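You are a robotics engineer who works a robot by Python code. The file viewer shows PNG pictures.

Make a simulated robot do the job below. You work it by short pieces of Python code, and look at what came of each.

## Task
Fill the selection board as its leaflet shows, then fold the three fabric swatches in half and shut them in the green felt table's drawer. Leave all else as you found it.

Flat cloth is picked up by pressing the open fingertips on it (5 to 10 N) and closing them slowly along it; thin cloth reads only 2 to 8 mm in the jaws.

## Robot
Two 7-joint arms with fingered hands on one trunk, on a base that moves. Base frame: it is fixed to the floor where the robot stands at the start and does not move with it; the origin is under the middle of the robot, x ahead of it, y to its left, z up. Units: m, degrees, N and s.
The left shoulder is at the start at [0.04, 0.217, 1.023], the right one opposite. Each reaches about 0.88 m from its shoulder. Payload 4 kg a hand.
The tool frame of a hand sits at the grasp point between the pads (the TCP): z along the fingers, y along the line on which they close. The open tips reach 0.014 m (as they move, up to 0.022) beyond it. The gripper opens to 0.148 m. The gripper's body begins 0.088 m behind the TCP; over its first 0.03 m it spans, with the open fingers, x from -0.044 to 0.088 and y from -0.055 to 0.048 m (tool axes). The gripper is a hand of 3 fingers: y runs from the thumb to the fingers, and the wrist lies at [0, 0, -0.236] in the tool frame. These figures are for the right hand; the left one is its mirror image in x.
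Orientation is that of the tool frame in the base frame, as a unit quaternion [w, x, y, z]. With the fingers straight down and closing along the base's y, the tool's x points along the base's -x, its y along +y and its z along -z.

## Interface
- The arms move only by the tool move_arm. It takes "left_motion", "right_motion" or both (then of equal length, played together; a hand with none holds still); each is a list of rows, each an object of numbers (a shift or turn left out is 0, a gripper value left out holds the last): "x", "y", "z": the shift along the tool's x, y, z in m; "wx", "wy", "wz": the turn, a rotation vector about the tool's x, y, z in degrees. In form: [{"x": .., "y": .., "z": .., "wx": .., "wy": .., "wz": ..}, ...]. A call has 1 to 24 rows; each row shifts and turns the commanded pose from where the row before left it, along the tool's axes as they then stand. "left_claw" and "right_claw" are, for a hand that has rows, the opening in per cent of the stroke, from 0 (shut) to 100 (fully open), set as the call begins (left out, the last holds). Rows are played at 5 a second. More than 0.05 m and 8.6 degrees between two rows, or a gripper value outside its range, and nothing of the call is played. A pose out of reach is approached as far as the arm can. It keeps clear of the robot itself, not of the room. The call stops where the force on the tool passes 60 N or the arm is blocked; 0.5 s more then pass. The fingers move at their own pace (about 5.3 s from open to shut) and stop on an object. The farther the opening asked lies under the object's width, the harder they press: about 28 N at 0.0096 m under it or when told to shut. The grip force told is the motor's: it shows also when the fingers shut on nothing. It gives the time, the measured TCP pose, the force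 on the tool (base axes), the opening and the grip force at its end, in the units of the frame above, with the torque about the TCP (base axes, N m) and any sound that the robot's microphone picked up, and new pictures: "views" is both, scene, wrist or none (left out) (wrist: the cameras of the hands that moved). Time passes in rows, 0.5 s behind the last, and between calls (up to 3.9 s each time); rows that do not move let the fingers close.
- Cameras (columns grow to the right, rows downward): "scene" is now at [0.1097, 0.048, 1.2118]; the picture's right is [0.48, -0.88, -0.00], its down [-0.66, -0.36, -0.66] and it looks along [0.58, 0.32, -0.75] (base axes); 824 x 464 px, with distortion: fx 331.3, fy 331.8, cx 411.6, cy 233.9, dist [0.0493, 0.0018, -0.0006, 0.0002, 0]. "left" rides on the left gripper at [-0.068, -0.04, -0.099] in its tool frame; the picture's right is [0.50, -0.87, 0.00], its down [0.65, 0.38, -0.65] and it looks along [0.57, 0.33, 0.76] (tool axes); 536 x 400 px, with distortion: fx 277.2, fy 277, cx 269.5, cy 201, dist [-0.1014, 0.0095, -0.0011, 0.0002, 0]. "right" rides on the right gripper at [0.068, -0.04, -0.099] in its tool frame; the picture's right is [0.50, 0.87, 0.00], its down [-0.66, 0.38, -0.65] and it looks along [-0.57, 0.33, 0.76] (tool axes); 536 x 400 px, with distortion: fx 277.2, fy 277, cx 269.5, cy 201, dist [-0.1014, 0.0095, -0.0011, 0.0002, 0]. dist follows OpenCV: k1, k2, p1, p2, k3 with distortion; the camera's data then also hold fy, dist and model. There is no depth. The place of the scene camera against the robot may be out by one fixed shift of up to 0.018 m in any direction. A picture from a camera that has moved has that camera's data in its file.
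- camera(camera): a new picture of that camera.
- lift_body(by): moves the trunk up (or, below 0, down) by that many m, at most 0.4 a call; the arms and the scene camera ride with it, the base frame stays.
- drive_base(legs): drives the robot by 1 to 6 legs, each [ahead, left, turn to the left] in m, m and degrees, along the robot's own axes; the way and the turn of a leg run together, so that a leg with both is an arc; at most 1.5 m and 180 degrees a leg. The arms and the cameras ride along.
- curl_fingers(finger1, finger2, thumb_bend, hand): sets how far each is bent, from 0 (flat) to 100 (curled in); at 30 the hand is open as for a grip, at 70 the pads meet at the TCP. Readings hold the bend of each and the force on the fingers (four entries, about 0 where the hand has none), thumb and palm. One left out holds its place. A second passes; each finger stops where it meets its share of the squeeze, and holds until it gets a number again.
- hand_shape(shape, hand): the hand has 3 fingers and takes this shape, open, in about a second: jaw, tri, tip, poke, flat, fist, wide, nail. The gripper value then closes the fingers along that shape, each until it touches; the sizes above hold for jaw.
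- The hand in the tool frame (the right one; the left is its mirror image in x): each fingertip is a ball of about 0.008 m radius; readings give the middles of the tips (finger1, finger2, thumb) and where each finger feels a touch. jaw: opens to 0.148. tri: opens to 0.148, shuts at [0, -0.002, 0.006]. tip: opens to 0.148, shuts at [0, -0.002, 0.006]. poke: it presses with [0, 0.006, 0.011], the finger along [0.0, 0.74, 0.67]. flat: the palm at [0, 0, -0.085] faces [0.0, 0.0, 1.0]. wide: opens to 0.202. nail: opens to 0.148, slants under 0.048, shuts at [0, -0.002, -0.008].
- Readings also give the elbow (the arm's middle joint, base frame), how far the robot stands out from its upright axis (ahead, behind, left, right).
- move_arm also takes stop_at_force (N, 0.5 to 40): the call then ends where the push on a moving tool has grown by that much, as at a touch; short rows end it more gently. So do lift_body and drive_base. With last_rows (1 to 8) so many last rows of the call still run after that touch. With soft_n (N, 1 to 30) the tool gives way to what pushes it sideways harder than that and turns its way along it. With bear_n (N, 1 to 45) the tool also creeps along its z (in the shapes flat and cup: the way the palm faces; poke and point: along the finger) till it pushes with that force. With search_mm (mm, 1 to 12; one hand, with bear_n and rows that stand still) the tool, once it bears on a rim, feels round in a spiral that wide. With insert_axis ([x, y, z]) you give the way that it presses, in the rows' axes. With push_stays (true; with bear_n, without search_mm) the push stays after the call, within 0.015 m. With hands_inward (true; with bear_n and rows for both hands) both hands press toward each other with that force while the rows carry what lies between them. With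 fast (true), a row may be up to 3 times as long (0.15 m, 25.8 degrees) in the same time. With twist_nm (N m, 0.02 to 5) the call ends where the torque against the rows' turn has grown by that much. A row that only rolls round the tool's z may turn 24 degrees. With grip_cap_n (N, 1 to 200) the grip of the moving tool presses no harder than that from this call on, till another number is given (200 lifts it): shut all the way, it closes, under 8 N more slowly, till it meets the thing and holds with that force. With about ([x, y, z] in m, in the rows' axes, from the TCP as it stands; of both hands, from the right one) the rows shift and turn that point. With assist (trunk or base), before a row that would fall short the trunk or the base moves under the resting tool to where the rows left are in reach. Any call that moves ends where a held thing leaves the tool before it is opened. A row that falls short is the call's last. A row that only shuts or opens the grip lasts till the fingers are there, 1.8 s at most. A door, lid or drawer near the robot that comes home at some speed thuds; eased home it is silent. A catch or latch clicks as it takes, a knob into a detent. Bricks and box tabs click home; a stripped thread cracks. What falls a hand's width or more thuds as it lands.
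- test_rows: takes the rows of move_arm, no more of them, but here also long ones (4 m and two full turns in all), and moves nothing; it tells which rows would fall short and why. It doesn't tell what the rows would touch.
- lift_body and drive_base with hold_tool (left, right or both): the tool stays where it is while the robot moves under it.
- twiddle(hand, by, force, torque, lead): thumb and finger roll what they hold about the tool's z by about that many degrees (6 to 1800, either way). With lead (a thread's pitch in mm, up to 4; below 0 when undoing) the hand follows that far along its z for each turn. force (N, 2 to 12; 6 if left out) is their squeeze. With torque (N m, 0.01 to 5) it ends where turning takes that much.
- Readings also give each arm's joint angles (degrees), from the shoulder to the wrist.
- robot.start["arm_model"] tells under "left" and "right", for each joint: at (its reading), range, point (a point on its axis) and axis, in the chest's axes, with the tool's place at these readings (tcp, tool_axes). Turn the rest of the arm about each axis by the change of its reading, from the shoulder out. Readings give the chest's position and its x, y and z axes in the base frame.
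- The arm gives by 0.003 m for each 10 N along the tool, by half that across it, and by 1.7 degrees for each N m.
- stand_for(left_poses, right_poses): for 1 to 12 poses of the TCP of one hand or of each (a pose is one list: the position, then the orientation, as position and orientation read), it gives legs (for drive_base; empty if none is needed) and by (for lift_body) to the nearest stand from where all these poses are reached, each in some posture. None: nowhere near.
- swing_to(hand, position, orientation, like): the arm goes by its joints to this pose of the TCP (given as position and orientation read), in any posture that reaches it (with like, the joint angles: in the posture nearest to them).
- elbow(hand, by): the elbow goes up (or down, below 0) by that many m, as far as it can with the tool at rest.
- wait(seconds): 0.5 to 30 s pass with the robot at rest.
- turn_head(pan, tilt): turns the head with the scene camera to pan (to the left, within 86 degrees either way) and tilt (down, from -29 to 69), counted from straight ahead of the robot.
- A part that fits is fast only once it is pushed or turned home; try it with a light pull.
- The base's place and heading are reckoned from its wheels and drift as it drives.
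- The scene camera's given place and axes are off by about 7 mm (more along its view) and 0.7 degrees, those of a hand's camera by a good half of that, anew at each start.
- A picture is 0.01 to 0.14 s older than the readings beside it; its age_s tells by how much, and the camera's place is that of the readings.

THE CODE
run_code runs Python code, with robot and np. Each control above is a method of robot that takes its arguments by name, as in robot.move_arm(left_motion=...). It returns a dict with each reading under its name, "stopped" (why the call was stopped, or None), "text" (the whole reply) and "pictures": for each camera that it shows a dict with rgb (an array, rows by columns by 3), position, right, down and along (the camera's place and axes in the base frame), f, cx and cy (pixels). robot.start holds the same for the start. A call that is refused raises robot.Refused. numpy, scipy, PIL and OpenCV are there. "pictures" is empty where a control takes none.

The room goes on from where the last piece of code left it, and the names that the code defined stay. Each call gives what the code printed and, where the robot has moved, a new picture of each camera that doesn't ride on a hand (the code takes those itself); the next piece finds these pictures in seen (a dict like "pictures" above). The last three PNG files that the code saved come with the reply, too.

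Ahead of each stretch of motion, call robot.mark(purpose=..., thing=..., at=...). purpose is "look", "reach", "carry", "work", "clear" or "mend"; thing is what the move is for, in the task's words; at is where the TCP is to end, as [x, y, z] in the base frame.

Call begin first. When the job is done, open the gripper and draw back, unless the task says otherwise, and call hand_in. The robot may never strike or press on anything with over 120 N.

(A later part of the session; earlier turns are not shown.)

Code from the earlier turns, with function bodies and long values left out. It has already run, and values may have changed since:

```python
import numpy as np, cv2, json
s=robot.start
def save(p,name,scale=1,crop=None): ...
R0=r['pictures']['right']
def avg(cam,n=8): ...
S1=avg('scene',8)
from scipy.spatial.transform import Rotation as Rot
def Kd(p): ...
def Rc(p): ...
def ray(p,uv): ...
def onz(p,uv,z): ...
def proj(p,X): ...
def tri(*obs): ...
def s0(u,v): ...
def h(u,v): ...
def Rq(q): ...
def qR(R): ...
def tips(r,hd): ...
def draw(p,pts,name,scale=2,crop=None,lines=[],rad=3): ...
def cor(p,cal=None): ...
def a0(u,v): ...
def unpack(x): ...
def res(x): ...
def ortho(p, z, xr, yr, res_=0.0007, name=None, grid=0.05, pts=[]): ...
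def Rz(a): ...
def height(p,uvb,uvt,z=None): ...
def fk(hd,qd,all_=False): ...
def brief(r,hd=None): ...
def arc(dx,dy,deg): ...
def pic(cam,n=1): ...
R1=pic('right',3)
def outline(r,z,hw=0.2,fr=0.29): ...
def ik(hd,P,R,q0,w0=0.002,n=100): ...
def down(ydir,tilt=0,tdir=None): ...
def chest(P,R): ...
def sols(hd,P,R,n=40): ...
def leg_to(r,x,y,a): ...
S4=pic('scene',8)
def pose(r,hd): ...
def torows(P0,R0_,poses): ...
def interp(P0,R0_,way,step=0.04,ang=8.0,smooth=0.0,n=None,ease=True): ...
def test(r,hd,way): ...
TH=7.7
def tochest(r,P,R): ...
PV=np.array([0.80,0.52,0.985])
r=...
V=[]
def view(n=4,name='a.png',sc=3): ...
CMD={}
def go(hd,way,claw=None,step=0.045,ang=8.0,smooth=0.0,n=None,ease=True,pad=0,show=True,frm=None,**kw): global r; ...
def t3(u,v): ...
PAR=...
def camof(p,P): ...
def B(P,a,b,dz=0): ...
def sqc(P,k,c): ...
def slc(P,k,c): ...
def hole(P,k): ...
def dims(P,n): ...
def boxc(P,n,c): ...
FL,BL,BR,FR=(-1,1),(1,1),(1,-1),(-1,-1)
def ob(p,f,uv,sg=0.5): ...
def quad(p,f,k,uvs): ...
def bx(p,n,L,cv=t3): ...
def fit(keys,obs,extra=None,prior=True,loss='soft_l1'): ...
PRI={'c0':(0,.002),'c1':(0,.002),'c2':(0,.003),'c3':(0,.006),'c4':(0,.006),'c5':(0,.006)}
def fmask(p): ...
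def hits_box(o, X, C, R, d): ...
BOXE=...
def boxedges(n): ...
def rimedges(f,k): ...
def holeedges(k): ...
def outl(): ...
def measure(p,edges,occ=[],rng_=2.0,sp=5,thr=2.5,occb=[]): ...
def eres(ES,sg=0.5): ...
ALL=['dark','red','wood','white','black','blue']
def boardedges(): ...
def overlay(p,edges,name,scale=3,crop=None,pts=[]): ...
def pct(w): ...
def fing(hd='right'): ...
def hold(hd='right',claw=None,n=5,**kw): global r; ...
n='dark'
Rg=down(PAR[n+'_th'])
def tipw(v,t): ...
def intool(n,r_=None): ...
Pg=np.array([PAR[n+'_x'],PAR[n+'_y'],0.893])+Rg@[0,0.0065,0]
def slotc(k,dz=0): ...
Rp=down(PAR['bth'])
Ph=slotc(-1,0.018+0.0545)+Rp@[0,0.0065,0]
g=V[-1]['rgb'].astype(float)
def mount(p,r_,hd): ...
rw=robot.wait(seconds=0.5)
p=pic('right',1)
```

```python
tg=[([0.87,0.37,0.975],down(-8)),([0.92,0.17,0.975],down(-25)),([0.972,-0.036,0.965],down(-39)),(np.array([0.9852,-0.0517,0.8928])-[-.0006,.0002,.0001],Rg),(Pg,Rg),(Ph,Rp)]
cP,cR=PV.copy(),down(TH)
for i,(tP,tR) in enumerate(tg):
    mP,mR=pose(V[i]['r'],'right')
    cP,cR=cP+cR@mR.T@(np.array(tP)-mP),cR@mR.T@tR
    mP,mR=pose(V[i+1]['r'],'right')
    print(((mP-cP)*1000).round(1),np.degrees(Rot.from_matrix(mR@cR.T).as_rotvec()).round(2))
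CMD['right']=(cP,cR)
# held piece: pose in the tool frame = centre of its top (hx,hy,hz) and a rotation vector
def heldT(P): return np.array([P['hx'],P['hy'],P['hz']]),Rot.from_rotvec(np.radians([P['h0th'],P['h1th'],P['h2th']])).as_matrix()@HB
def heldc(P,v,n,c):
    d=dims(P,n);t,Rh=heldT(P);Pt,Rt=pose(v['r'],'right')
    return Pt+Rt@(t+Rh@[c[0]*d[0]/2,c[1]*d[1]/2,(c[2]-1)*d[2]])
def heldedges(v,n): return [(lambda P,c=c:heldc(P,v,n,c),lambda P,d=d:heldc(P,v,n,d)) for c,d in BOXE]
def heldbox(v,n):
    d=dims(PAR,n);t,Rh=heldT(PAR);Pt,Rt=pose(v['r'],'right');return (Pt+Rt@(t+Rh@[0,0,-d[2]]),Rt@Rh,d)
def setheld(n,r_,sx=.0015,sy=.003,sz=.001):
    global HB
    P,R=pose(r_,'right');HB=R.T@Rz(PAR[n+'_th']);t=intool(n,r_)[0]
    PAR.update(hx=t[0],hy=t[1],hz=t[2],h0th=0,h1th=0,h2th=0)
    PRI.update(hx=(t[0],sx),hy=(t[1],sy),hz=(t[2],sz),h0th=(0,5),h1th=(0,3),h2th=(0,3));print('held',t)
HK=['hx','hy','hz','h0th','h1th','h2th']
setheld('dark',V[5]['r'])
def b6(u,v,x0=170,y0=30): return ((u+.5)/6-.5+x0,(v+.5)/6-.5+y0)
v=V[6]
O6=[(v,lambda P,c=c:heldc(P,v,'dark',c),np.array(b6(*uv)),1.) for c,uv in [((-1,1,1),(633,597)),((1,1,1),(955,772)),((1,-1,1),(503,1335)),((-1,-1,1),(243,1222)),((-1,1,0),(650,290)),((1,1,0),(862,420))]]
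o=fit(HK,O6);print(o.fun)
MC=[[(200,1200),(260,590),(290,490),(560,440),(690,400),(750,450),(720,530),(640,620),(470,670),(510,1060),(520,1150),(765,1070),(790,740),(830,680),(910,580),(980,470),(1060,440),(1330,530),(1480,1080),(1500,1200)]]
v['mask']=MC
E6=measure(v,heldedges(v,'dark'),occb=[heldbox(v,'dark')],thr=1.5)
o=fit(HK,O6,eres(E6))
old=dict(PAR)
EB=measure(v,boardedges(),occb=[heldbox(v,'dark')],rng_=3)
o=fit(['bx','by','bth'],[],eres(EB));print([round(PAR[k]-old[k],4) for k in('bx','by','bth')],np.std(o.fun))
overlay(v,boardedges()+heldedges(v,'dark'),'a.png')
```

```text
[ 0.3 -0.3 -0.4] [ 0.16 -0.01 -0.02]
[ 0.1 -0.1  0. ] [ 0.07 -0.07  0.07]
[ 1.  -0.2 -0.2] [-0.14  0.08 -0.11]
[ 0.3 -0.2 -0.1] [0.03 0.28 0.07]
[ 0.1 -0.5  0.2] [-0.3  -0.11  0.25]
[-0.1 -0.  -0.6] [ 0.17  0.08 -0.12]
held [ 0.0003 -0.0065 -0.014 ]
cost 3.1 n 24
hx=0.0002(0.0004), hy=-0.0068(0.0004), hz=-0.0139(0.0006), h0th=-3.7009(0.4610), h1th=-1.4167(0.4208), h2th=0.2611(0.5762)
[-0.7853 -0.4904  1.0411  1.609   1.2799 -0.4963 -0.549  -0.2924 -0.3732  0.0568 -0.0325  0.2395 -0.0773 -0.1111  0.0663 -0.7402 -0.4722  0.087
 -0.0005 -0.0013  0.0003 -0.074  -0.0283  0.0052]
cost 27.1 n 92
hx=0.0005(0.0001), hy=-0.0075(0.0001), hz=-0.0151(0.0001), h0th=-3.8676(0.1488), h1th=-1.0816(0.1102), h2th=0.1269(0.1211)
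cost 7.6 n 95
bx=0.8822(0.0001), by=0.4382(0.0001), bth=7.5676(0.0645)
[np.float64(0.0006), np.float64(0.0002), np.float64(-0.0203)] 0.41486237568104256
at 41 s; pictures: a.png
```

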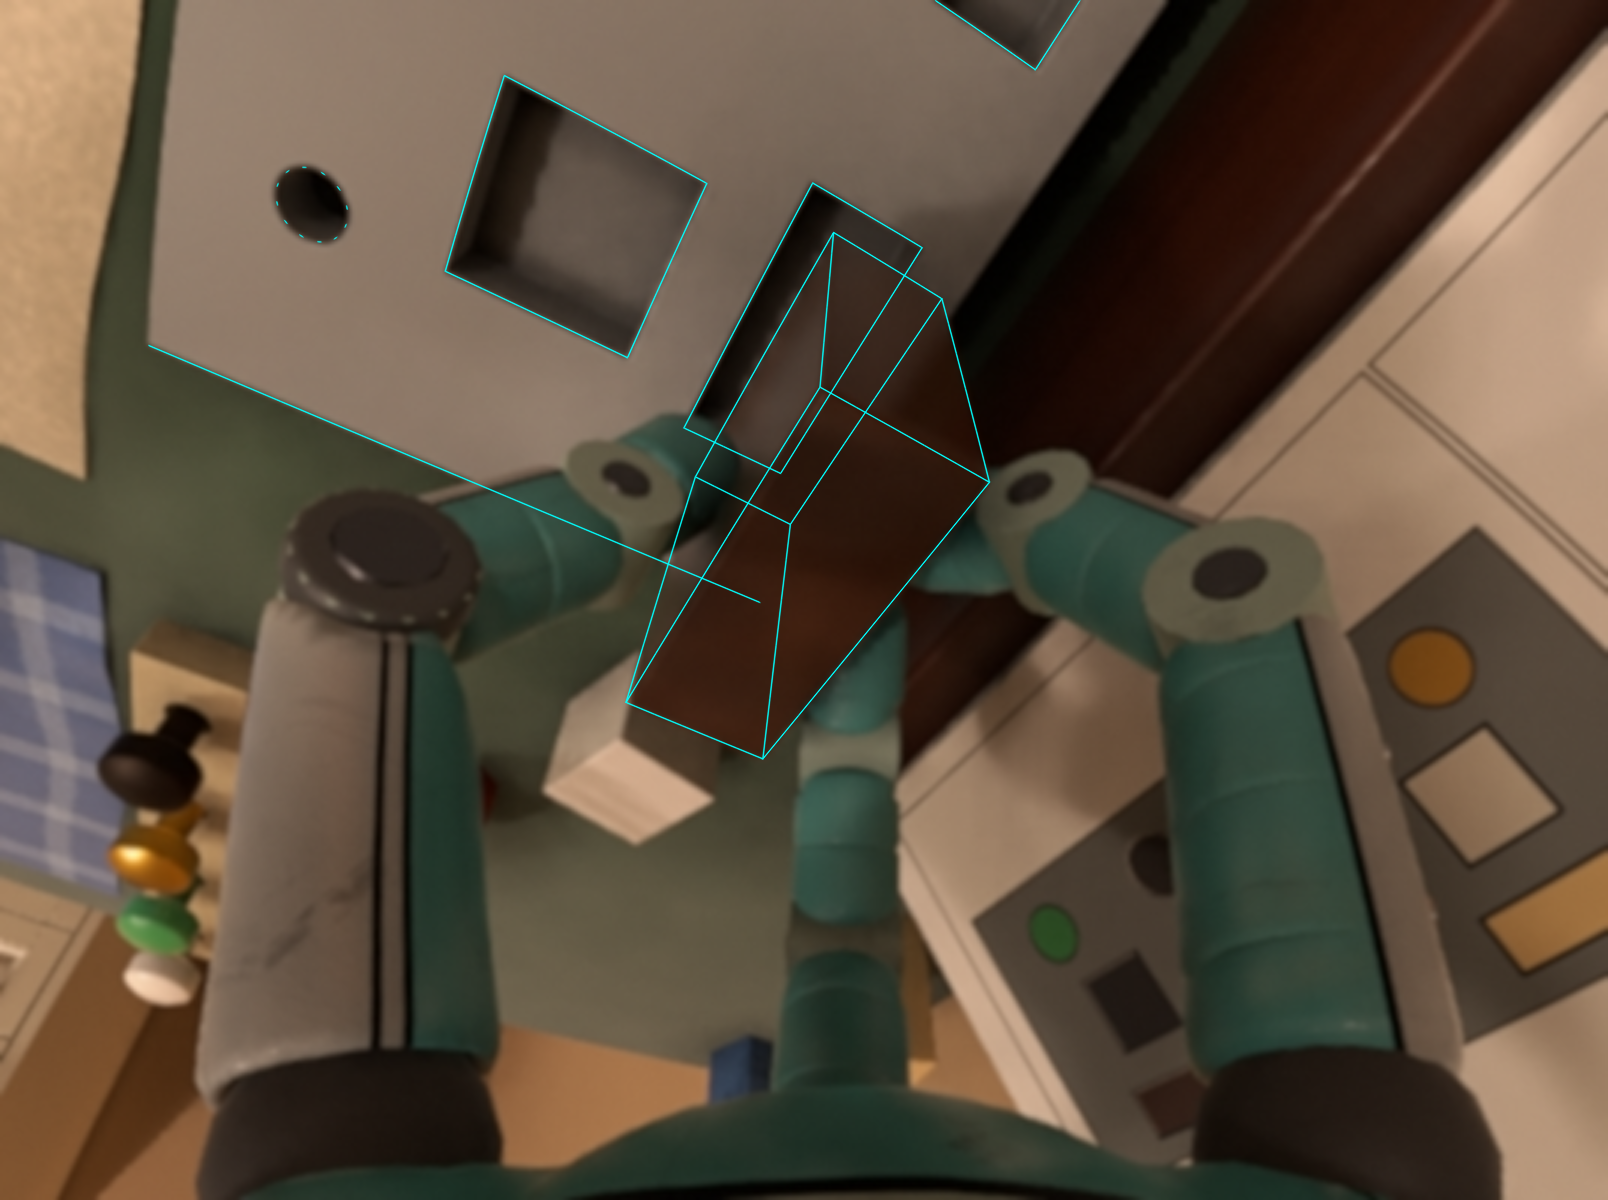

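```python
_go=go
def go(hd,way,**kw):
    frm=CMD.get(hd) or pose(r,hd)
    _go(hd,way,frm=frm,**kw)
    CMD[hd]=None if (r['stopped'] or kw.get('bear_n') or kw.get('soft_n')) else (np.array(way[-1][0],float),way[-1][1])
    return r
def toolfor(n,bottom,yaw):
    """tool pose that puts the held piece upright with its bottom centre at bottom"""
    t,Rh=heldT(PAR);Rt=Rz(yaw)@Rh.T
    return np.array(bottom)+[0,0,dims(PAR,n)[2]]-Rt@t,Rt
def check(v,n,target,yaw):
    C,R,d=heldbox(v,n);print('bottom-target (a,b,z) mm',(Rz(yaw).T@(C-target)*1000).round(1),'rot',np.degrees(Rot.from_matrix(Rz(yaw).T@R).as_rotvec()).round(1))
check(v,'dark',slotc(-1),PAR['bth'])
go('right',[toolfor('dark',slotc(-1,0.003),PAR['bth'])],step=0.008,ang=2);fing()
v=view(6);v['mask']=MC
E=measure(v,heldedges(v,'dark'),occb=[heldbox(v,'dark')],thr=1.5);o=fit(HK,[],eres(E))
EB=measure(v,boardedges(),occb=[heldbox(v,'dark')],rng_=3);o=fit(['bx','by','bth'],[],eres(EB))
check(v,'dark',slotc(-1),PAR['bth'])
overlay(v,boardedges()+heldedges(v,'dark'),'a.png',6,(170,30,400,280));g=V[-1]['rgb'].astype(float);save((255*(g/255)**0.6).astype(np.uint8),'b.png',6,(170,30,400,280))
```

```text
bottom-target (a,b,z) mm [ 3.9 -0.3 20.4] rot [-0.6 -3.2 -0.5]
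t=42.8 stopped=None
right: p=[0.953  0.3463 0.9211] q=[-0.027, 0.657, 0.753, -0.017] F=[0.8, -1.3, 0.5] T=[0.17, 0.22, 0.02] w=0.0285 g=6.7 J=[91.3, 34.2, 94.0, 81.7, -57.7, -108.1, 5.5] el=[0.699, 0.413, 1.179]
base=[0.2786, 0.056, 94.5] chest=[0.2785, 0.0586, 1.1743]
  err mm [-0.4 -0.4 -0.4] deg [-0.08  0.14  0.08]
   ["right joints allow a turn about the tool's z of: [170.0, -220.0]"]
  tips [[0.0103, 0.0112, 0.0032], [-0.0104, 0.0112, 0.0035], [0.0, -0.0249, 0.006]] bend [68.0, 68.0, 62.0] ff [4.0, 4.0, 0.1, 0.0, 8.2, 0.0] {'right_touch': [[0.0104, 0.0058, 0.003], [-0.0096, 0.006, 0.0027], [0.0001, -0.0195, 0.0059]]}
view 7
cost 36.0 n 83
hx=0.0008(0.0001), hy=-0.0079(0.0001), hz=-0.0155(0.0002), h0th=-3.5047(0.1154), h1th=-0.8673(0.1386), h2th=0.5152(0.1487)
cost 11.9 n 99
bx=0.8822(0.0001), by=0.4384(0.0001), bth=7.5258(0.0584)
bottom-target (a,b,z) mm [-1.3 -0.1  3.1] rot [ 0.1  0.5 -0.3]
at 43 s; pictures: scene, a.png, b.png
```

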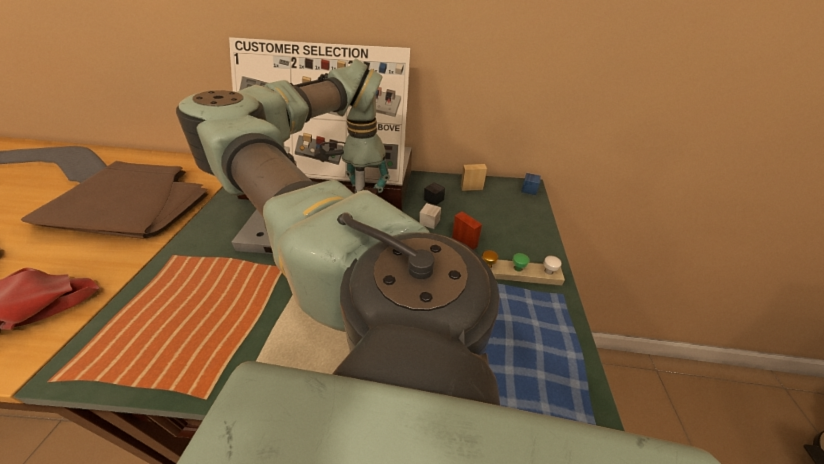

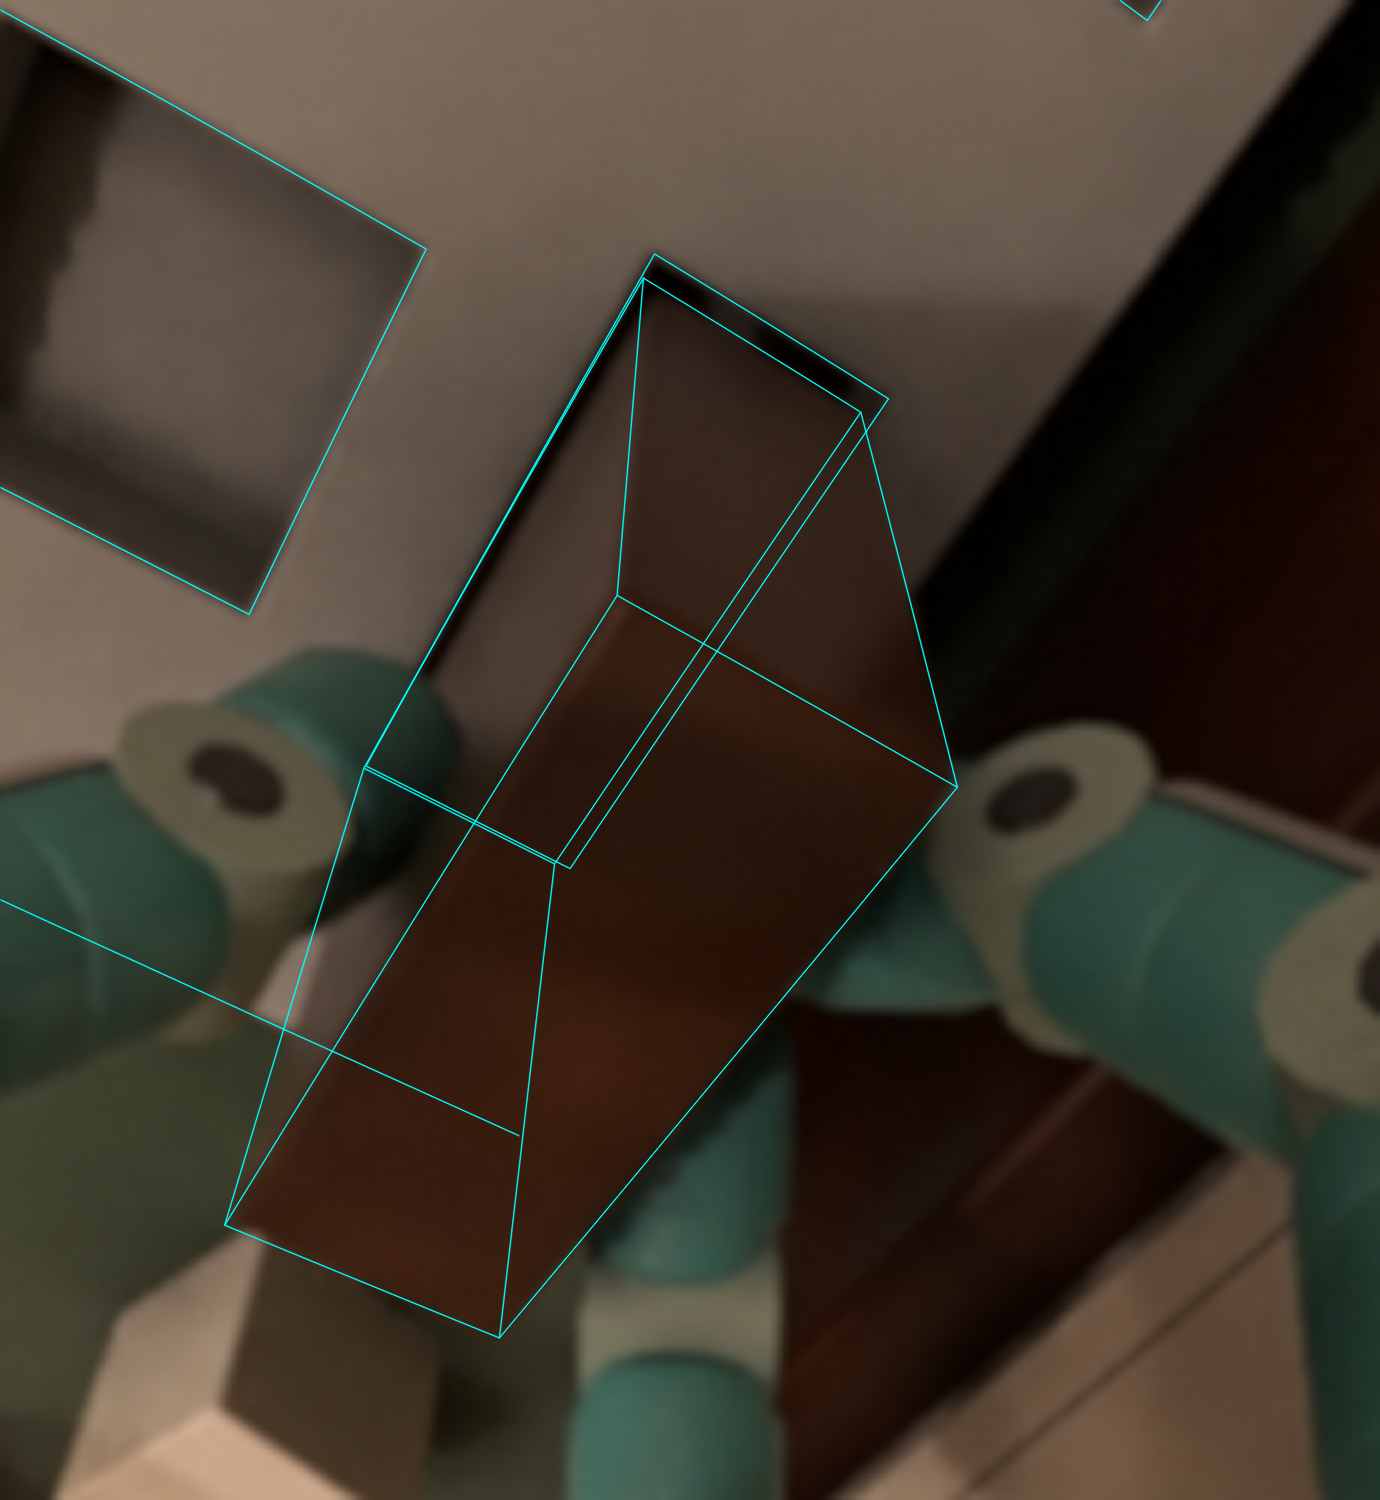

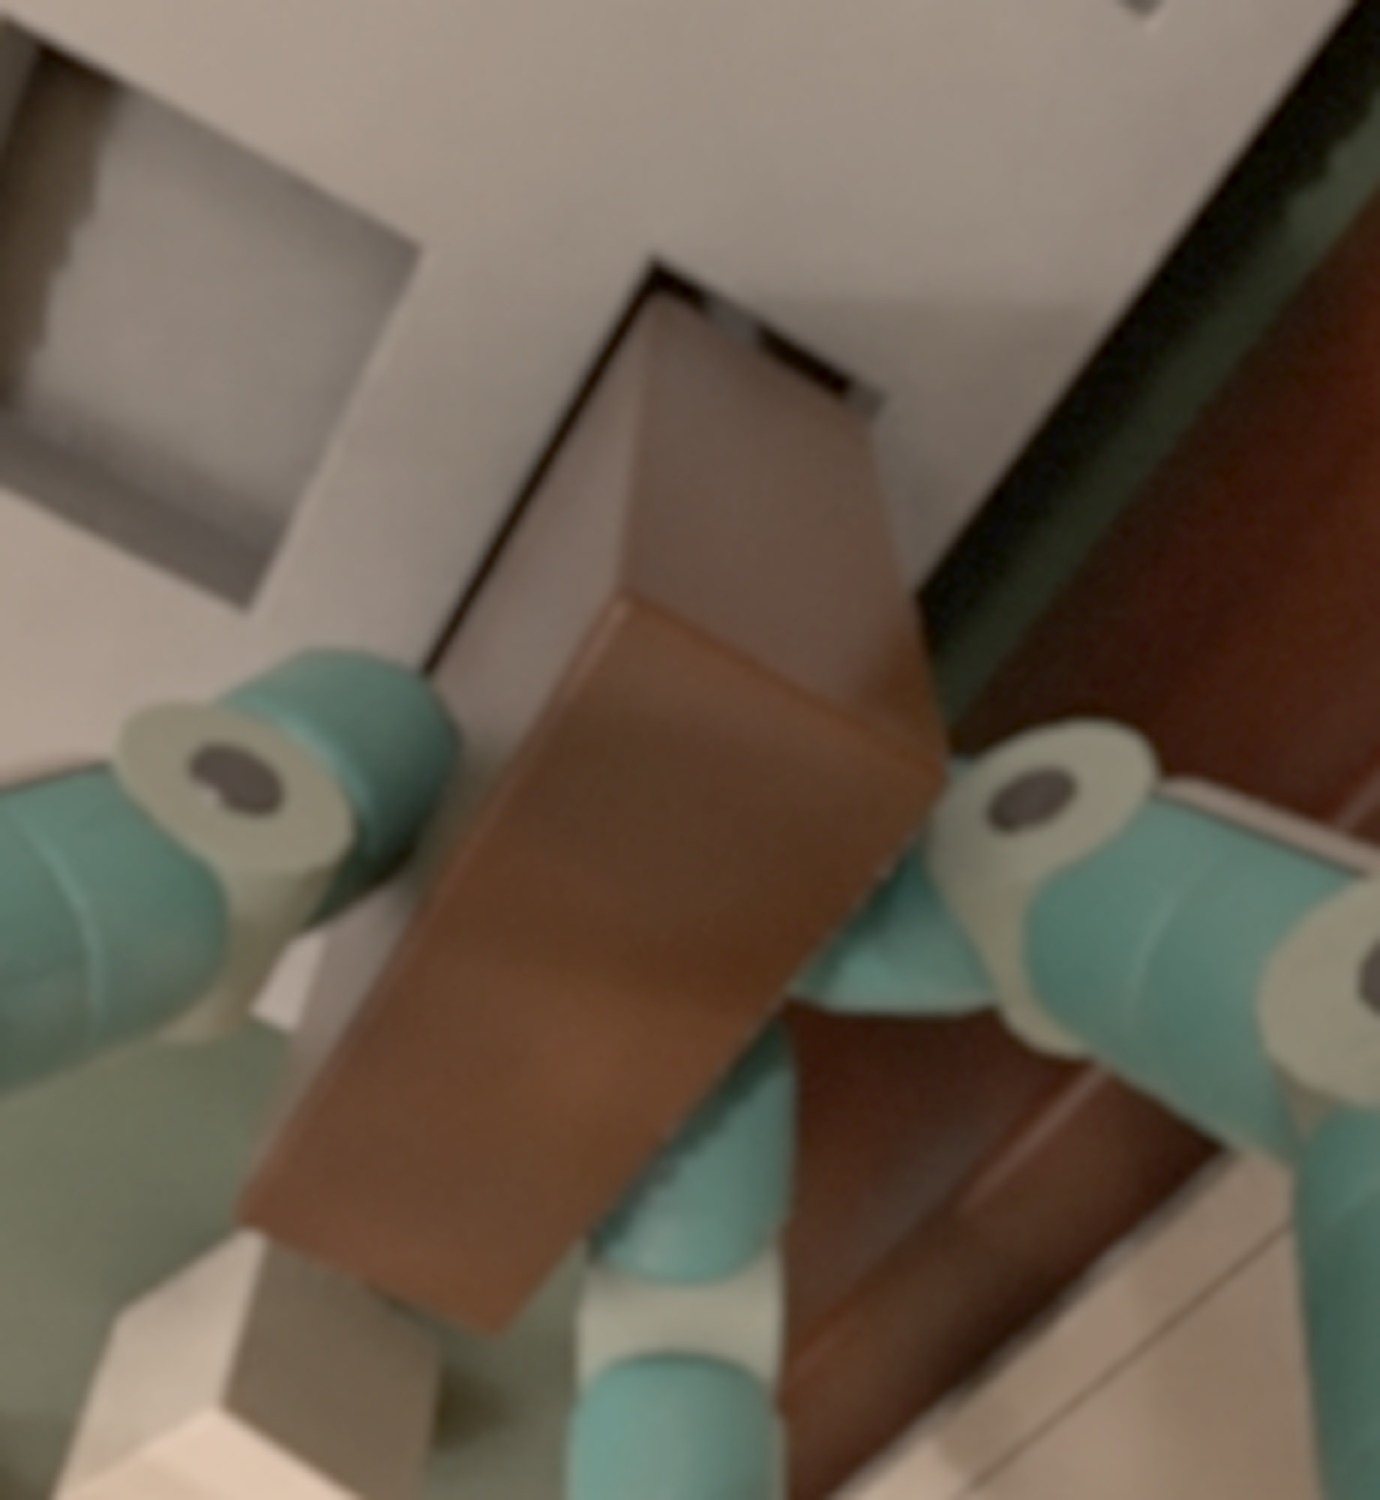

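```python
P1,R1_=CMD['right'];P1=P1+Rz(PAR['bth'])@[0.0006,0,0]
robot.mark(purpose="carry",thing="dark wood slab",at=(P1-[0,0,0.018]).tolist())
go('right',[(P1-[0,0,0.002],R1_),(P1-[0,0,0.027],R1_)],step=0.003,ease=False,stop_at_force=3.5);fing()
v=view(4);check(v,'dark',slotc(-1),PAR['bth']);g=V[-1]['rgb'].astype(float);save((255*(g/255)**0.6).astype(np.uint8),'a.png',3)
```

```text
t=45.1 stopped=stopped in row 9 (right hand): the force on the tool changed by as much as was asked; the commanded pose now lies on the row's line, as far along as the tool got
right: p=[0.9538 0.3465 0.9042] q=[-0.027, 0.657, 0.753, -0.017] F=[0.0, 0.1, 0.4] T=[-0.01, 0.03, 0.0] w=0.0283 g=6.9 J=[89.2, 34.4, 95.9, 81.2, -56.9, -106.7, 5.0] el=[0.7, 0.412, 1.168]
base=[0.2787, 0.056, 94.5] chest=[0.2786, 0.0587, 1.1742]
  err mm [-0.1 -0.3  9.7] deg [-0.08  0.14  0.08]
   ["right joints allow a turn about the tool's z of: [170.0, -220.0]", "stopped in row 9 (right hand): the force on the tool changed by as much as was asked; the commanded pose now lies on the row's line, as far along as the tool got"]
  tips [[0.0103, 0.0112, 0.0032], [-0.0104, 0.0112, 0.0035], [0.0, -0.0249, 0.006]] bend [68.0, 68.0, 62.0] ff [3.8, 3.5, 0.1, 0.0, 7.3, 0.0] {'right_touch': [[0.0098, 0.0047, 0.0035], [-0.0099, 0.0046, 0.0025], [0.0004, -0.0188, 0.0064]]}
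view 8
bottom-target (a,b,z) mm [ -0.5  -0.  -13.8] rot [ 0.1  0.5 -0.3]
at 45 s; pictures: scene, a.png
```

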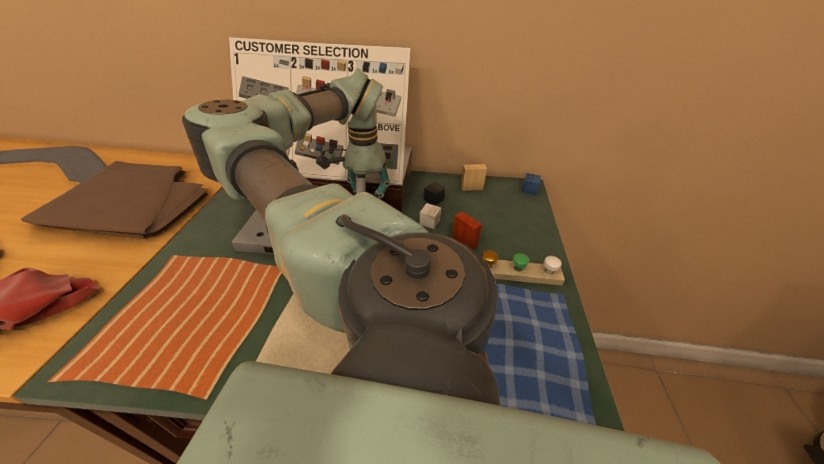

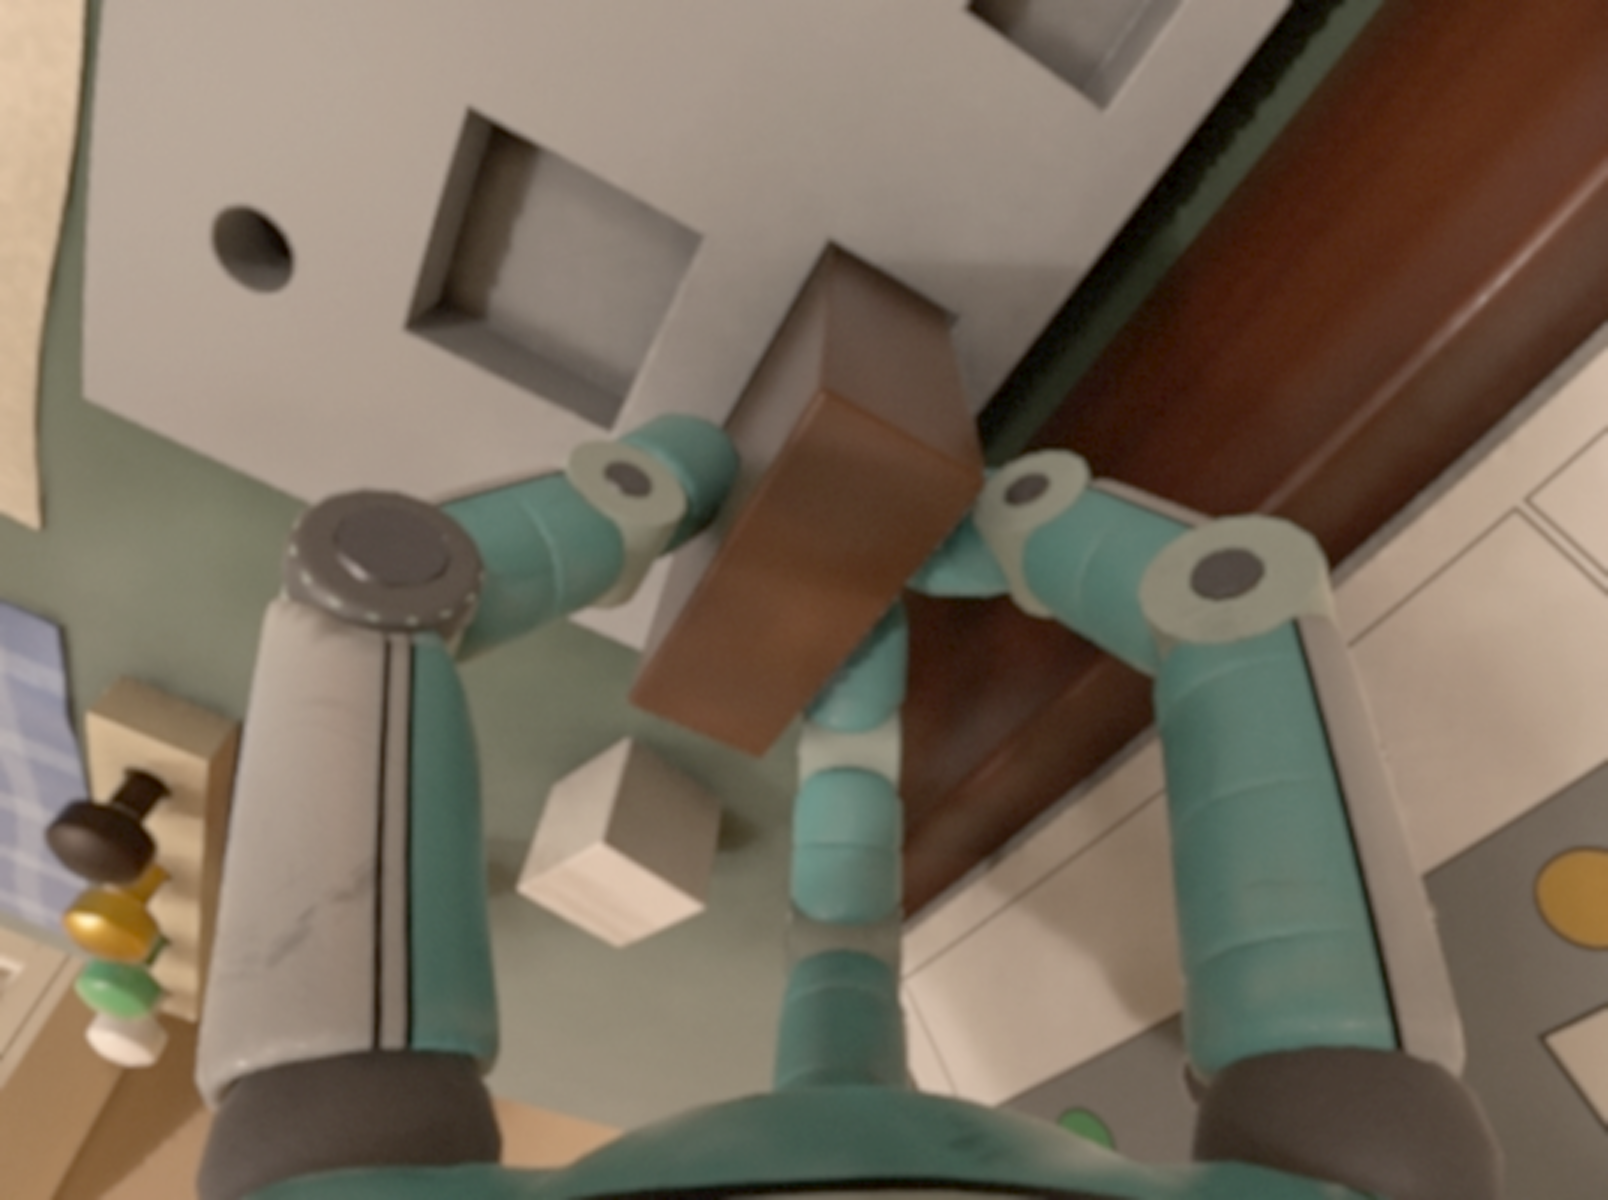

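```python
def C(p): return camof(p,PAR)
def inB(X): return Rz(PAR['bth']).T@(np.array(X)-B(PAR,0,0))
o_,v_=ray(C(V[8]),t3(441,307));X=sqc(PAR,-1,FR);t=((X[:2]-o_[:2])@v_[:2])/(v_[:2]@v_[:2]);print('depth',(o_+t*v_-X))
# scene camera at this stand, fitted on the known pieces
S4o=[(S4,lambda P,n=n,c=c:boxc(P,n,c),np.array(h(*uv)),.7) for n,c,uv in [('dark',(-1,-1,0),(1074,500)),('dark',(1,-1,1),(1101,452)),('dark',(1,1,1),(1059,422)),('red',(1,1,1),(921,425)),('white',(-1,-1,0),(869,457)),('white',(1,1,1),(852,407)),('wood',(-1,1,0),(923,382)),('wood',(-1,-1,0),(968,380)),('wood',(1,-1,1),(971,329))]]
fit(['s%d'%i for i in range(6)],S4o)
for it in range(2):
    ESc=measure(S4,sum([boxedges(n) for n in ALL[:5]],[]),ALL,rng_=1.5)
    fit(['s%d'%i for i in range(6)],S4o,eres(ESc))
BO=[(S4,lambda P,c=c:boxc(P,'blue',c),np.array(h(*uv)),.7) for c,uv in [((-1,1,0),(1045,386)),((-1,-1,0),(1073,390)),((1,-1,1),(1082,349)),((1,1,1),(1053,348))]]
BO+=[(V[1],lambda P,c=c:boxc(P,'blue',c),np.array(t3(*uv)),.7) for c,uv in [((1,1,1),(1086,1066)),((-1,-1,1),(1003,1078)),((1,-1,1),(1052,1087)),((-1,1,0),(1033,1005))]]
fit(['blue_x','blue_y','blue_th'],BO)
for nm,obs in dict(leafBR=[(S4,h(808,368)),(V[1],t3(1141,803)),(V[0],t3(879,1000))],leafTR=[(S4,h(822,98)),(S1,h(927,221))],standFRb=[(V[1],t3(1058,628)),(S4,h(805,420))],
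   orange=[(V[0],t3(1100,1015)),(V[6],t3(1431,667))],woodpic=[(V[0],t3(1142,1114)),(S4,h(718,293))]).items():
    X,e=tri(*[(C(p) if p is not S1 else cor(p),uv) for p,uv in obs]);print(nm,X,inB(X),e)
overlay(S4,sum([boxedges(n) for n in ALL],[]),'a.png',8,(405,150,570,260))
```

```text
depth [ 0.0013 -0.0005 -0.0151]
cost 9.2 n 30
s0=0.0071(0.0068), s1=-0.0004(0.0050), s2=-0.0040(0.0050), s3=0.0001(0.0058), s4=-0.0030(0.0079), s5=-0.0002(0.0059)
cost 27.8 n 143
s0=0.0007(0.0024), s1=0.0049(0.0021), s2=-0.0007(0.0014), s3=0.0059(0.0024), s4=0.0042(0.0029), s5=0.0004(0.0019)
cost 25.7 n 143
s0=-0.0000(0.0024), s1=0.0047(0.0021), s2=-0.0010(0.0014), s3=0.0056(0.0024), s4=0.0049(0.0030), s5=0.0004(0.0019)
cost 6.1 n 19
blue_x=1.1997(0.0012), blue_y=-0.0473(0.0010), blue_th=-2.9234(2.2203)
leafBR [1.0245 0.2727 0.9129] [ 0.1194 -0.1829  0.0476] [0.002, 0.0019, 0.0024]
leafTR [1.1881 0.2937 1.1712] [ 0.2843 -0.1835  0.3058] [0.0058, 0.0058]
standFRb [1.0092 0.2747 0.8412] [ 0.1044 -0.179  -0.0242] [0.0035, 0.0035]
orange [1.0261 0.3961 0.9592] [ 0.1371 -0.0608  0.0938] [0.0, 0.0]
woodpic [1.045  0.3914 0.9898] [ 0.1552 -0.068   0.1245] [0.0009, 0.0009]
at 45 s; pictures: a.png
```

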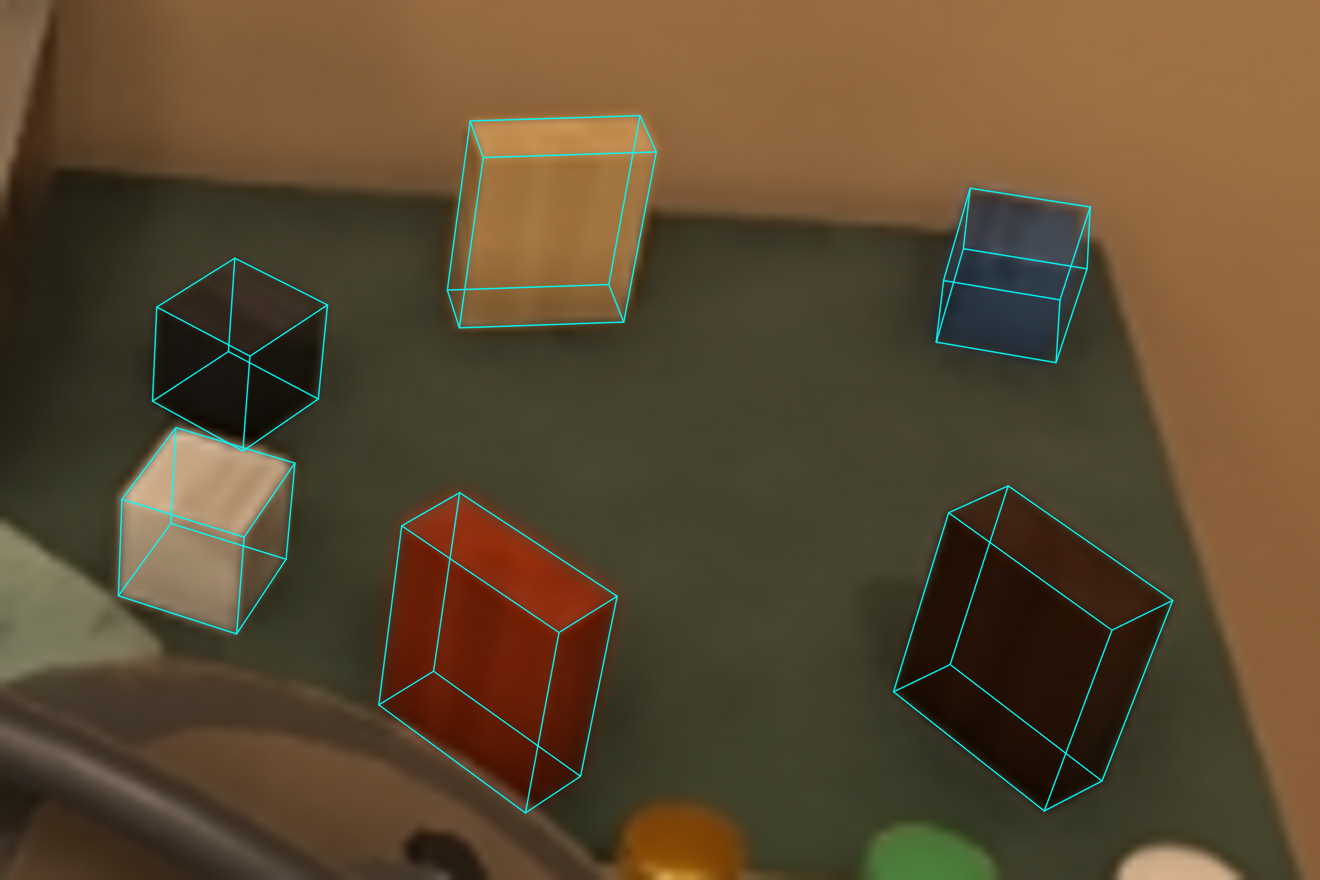

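```python
PAR.update(slab_t=0.0225,slab_w=0.0582,slab_h=0.068)
def release_and(way,wopen,nstill=3,**kw):
    """open, wait a moment for the fingers, and go on in the same call"""
    global r
    P0,R0_=CMD.get('right') or pose(r,'right')
    ps=interp(P0,R0_,way,kw.get('step',0.04),8.0,kw.get('smooth',0.02))
    rows=[dict(x=0.)]*nstill+torows(P0,R0_,ps);print(len(rows),'rows')
    first=True
    while rows:
        r=robot.move_arm(right_motion=rows[:24],right_claw=pct(wopen));rows=rows[24:]
        if r['stopped']: break
    CMD['right']=None if r['stopped'] else (np.array(way[-1][0],float),way[-1][1]);brief(r,'right')
    P,R=pose(r,'right');print('  err mm',((P-np.array(way[-1][0]))*1000).round(1),'deg',np.degrees(Rot.from_matrix(R@way[-1][1].T).as_rotvec()).round(2))
CMD['right']=(np.array([P1[0],P1[1],0.9042]),R1_)
n='red';Rg=down(PAR[n+'_th']);Pg=np.array([PAR[n+'_x'],PAR[n+'_y'],0.893])+Rg@[0,0.007,0]
Pc=CMD['right'][0]
robot.mark(purpose="clear",thing="dark wood slab",at=(Pc+[0,0,0.05]).tolist())
release_and([(Pc+[0,0,0.05],R1_)],0.07,nstill=4,step=0.025)
robot.mark(purpose="reach",thing="red wood slab",at=Pg.tolist())
go('right',[(Pc+[-0.005,-0.04,0.06],down(0)),(Pg+[0,0,0.06],Rg),(Pg,Rg)],step=0.04,smooth=0.015)
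v=view(4);v['mask']=V[4]['mask']
E=measure(v,boxedges(n),ALL,rng_=3);fit([n+'_x',n+'_y',n+'_th'],[],eres(E));print(intool(n))
overlay(v,boxedges(n),'a.png',pts=tips(r,'right'))
```

```text
6 rows
t=47.4 stopped=None
right: p=[0.9539 0.3462 0.9543] q=[-0.026, 0.658, 0.753, -0.017] F=[-0.1, 0.0, -1.0] T=[0.01, 0.0, -0.02] w=0.0703 g=0.1 J=[95.5, 34.2, 90.4, 81.5, -59.8, -110.5, 7.0] el=[0.699, 0.412, 1.202]
base=[0.2786, 0.056, 94.5] chest=[0.2781, 0.0583, 1.1743]
  err mm [-0.  -0.6  0.1] deg [-0.16  0.05 -0.  ]
t=49.8 stopped=None
right: p=[0.9433 0.0963 0.8925] q=[0.0, 0.889, 0.459, 0.001] F=[-0.2, 0.8, 0.3] T=[-0.14, -0.04, 0.0] w=0.0703 g=0.0 J=[89.0, 54.3, 98.7, 102.5, -57.1, -99.3, 3.2] el=[0.79, 0.323, 1.167]
base=[0.2786, 0.056, 94.5] chest=[0.2787, 0.0574, 1.1741]
  err mm [-0.1 -1.1 -0.5] deg [ 0.05 -0.1   0.1 ]
   ["right joints allow a turn about the tool's z of: [170.0, -220.0]"]
view 9
cost 135.0 n 100
red_x=0.9374(0.0001), red_y=0.1014(0.0001), red_th=-35.9111(0.1273)
(array([ 0.0008, -0.0078, -0.014 ]), np.float64(-0.5266499354939143))
at 50 s; pictures: scene, a.png
```

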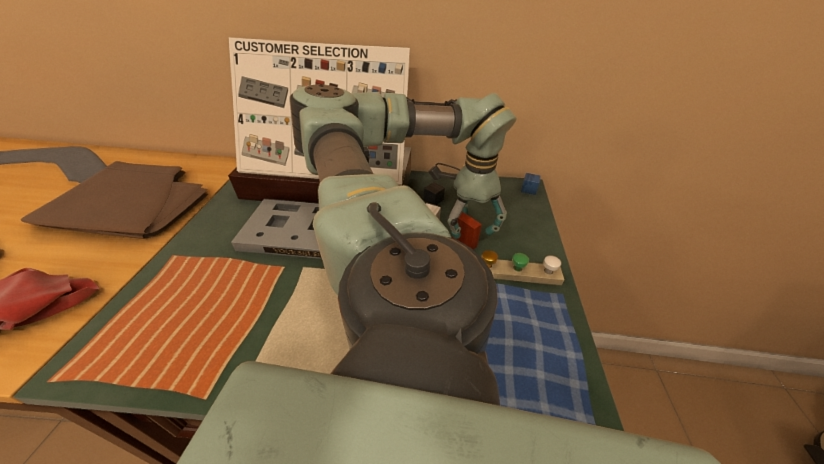

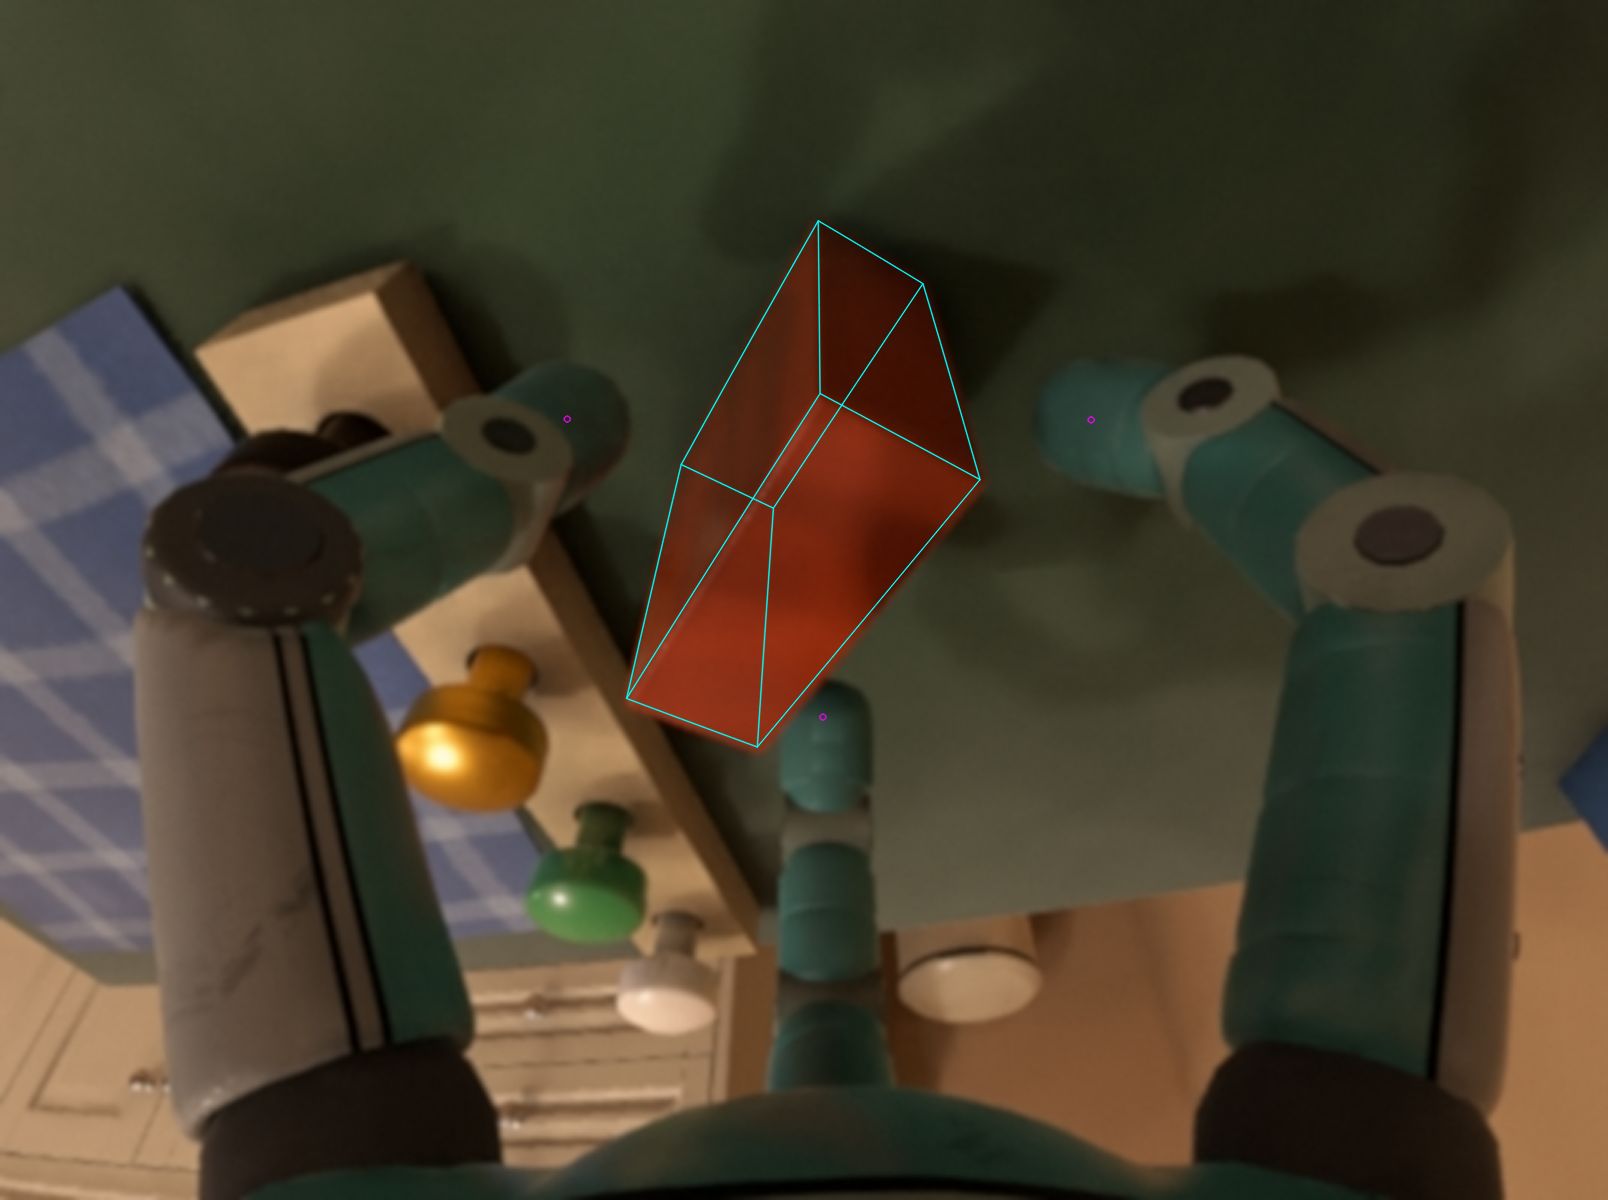

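```python
PAR.update(slab_t=0.0233,slab_w=0.0588,slab_h=0.0685)
hold(claw=pct(0.026),n=8,grip_cap_n=14)
setheld(n,r);PAR['h0th']=-3.5
Ph,Rp=toolfor(n,slotc(0,0.012),PAR['bth'])
robot.mark(purpose="carry",thing="red wood slab",at=(Ph-[0,0,0.027]).tolist())
go('right',[(Pg+[0,0,0.075],Rg),([0.935,0.27,0.995],down(-3)),(Ph+[0,0,0.062],Rp),(Ph,Rp)],step=0.035,smooth=0.02);fing()
def gam(p,name,sc=3,crop=None): save((255*(p['rgb'].astype(float)/255)**0.6).astype(np.uint8),name,sc,crop)
def fitheld(v,n,occ=[],its=3,board=True,thr=2.0,mask=None,crop=(130,20,420,290)):
    v['mask']=mask or MC
    for i in range(its):
        E=measure(v,heldedges(v,n),occb=[heldbox(v,n)],thr=thr,rng_=4 if i==0 else 2)
        import io,contextlib
        with contextlib.redirect_stdout(io.StringIO() if i<its-1 else __import__('sys').stdout): fit(HK,[],eres(E),loss='cauchy' if i else 'soft_l1')
    if board:
        EB=measure(v,boardedges(),occb=[heldbox(v,n)]+placed(),rng_=2.5);fit(['bx','by','bth'],[],eres(EB),loss='cauchy')
    overlay(v,boardedges()+heldedges(v,n),'a.png',5,crop)
PL={'dark':('s',-1)}
def placed():
    return [((slotc(k,-.015) if t=='s' else B(PAR,0,k*PAR['sp'],-.015)),Rz(PAR['bth']),np.array(dims(PAR,m))+[.004,.004,.002]) for m,(t,k) in PL.items()]
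v=view(6);fitheld(v,n);check(v,n,slotc(0),PAR['bth']);gam(v,'b.png')
```

```text
t=52.4 stopped=None
right: p=[0.9433 0.0966 0.8926] q=[0.0, 0.888, 0.459, 0.0] F=[0.2, 0.3, -0.2] T=[-0.07, 0.03, 0.0] w=0.0306 g=13.4 J=[89.0, 54.3, 98.7, 102.6, -57.1, -99.3, 3.2] el=[0.789, 0.324, 1.167]
base=[0.2786, 0.056, 94.5] chest=[0.2788, 0.0576, 1.1741]
  tips [[0.0097, 0.0098, 0.0014], [-0.009, 0.0098, 0.0012], [0.0001, -0.0237, 0.0058]] bend [69.0, 69.0, 61.0] ff [6.6, 6.6, 0.0, 0.0, 13.3, 0.1] {'right_touch': [[0.009, 0.0049, 0.0044], [-0.0091, 0.0048, 0.0043], [0.0001, -0.0187, 0.0048]]}
held [ 0.0005 -0.0076 -0.0144]
t=56.0 stopped=None
right: p=[0.9406 0.4455 0.9297] q=[-0.022, 0.655, 0.755, -0.024] F=[0.4, 0.0, -0.6] T=[0.0, 0.06, 0.0] w=0.0306 g=12.8 J=[93.2, 30.4, 95.0, 67.3, -61.2, -107.5, 23.4] el=[0.678, 0.426, 1.189]
base=[0.2786, 0.056, 94.5] chest=[0.2784, 0.0589, 1.1742]
  err mm [ 0.2 -0.2 -1.3] deg [0.07 0.24 0.01]
   ["right joints allow a turn about the tool's z of: [150.0, -240.0]"]
  tips [[0.0097, 0.0098, 0.0014], [-0.0085, 0.0098, 0.0022], [-0.0002, -0.0247, 0.0058]] bend [69.0, 69.0, 60.0] ff [7.6, 8.3, 0.1, 0.0, 15.8, 0.1] {'right_touch': [[0.0092, 0.0031, 0.0045], [-0.0089, 0.0041, 0.0054], [0.0005, -0.0198, 0.0051]]}
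view 10
cost 11.8 n 93
hx=0.0009(0.0001), hy=-0.0088(0.0001), hz=-0.0169(0.0001), h0th=-3.9969(0.0920), h1th=0.4878(0.1030), h2th=-0.2003(0.1208)
cost 11.8 n 107
bx=0.8817(0.0001), by=0.4384(0.0001), bth=7.5829(0.0639)
bottom-target (a,b,z) mm [ 0.1  0.8 13.3] rot [ 0.6 -0.3  0.1]
at 56 s; pictures: scene, a.png, b.png
```

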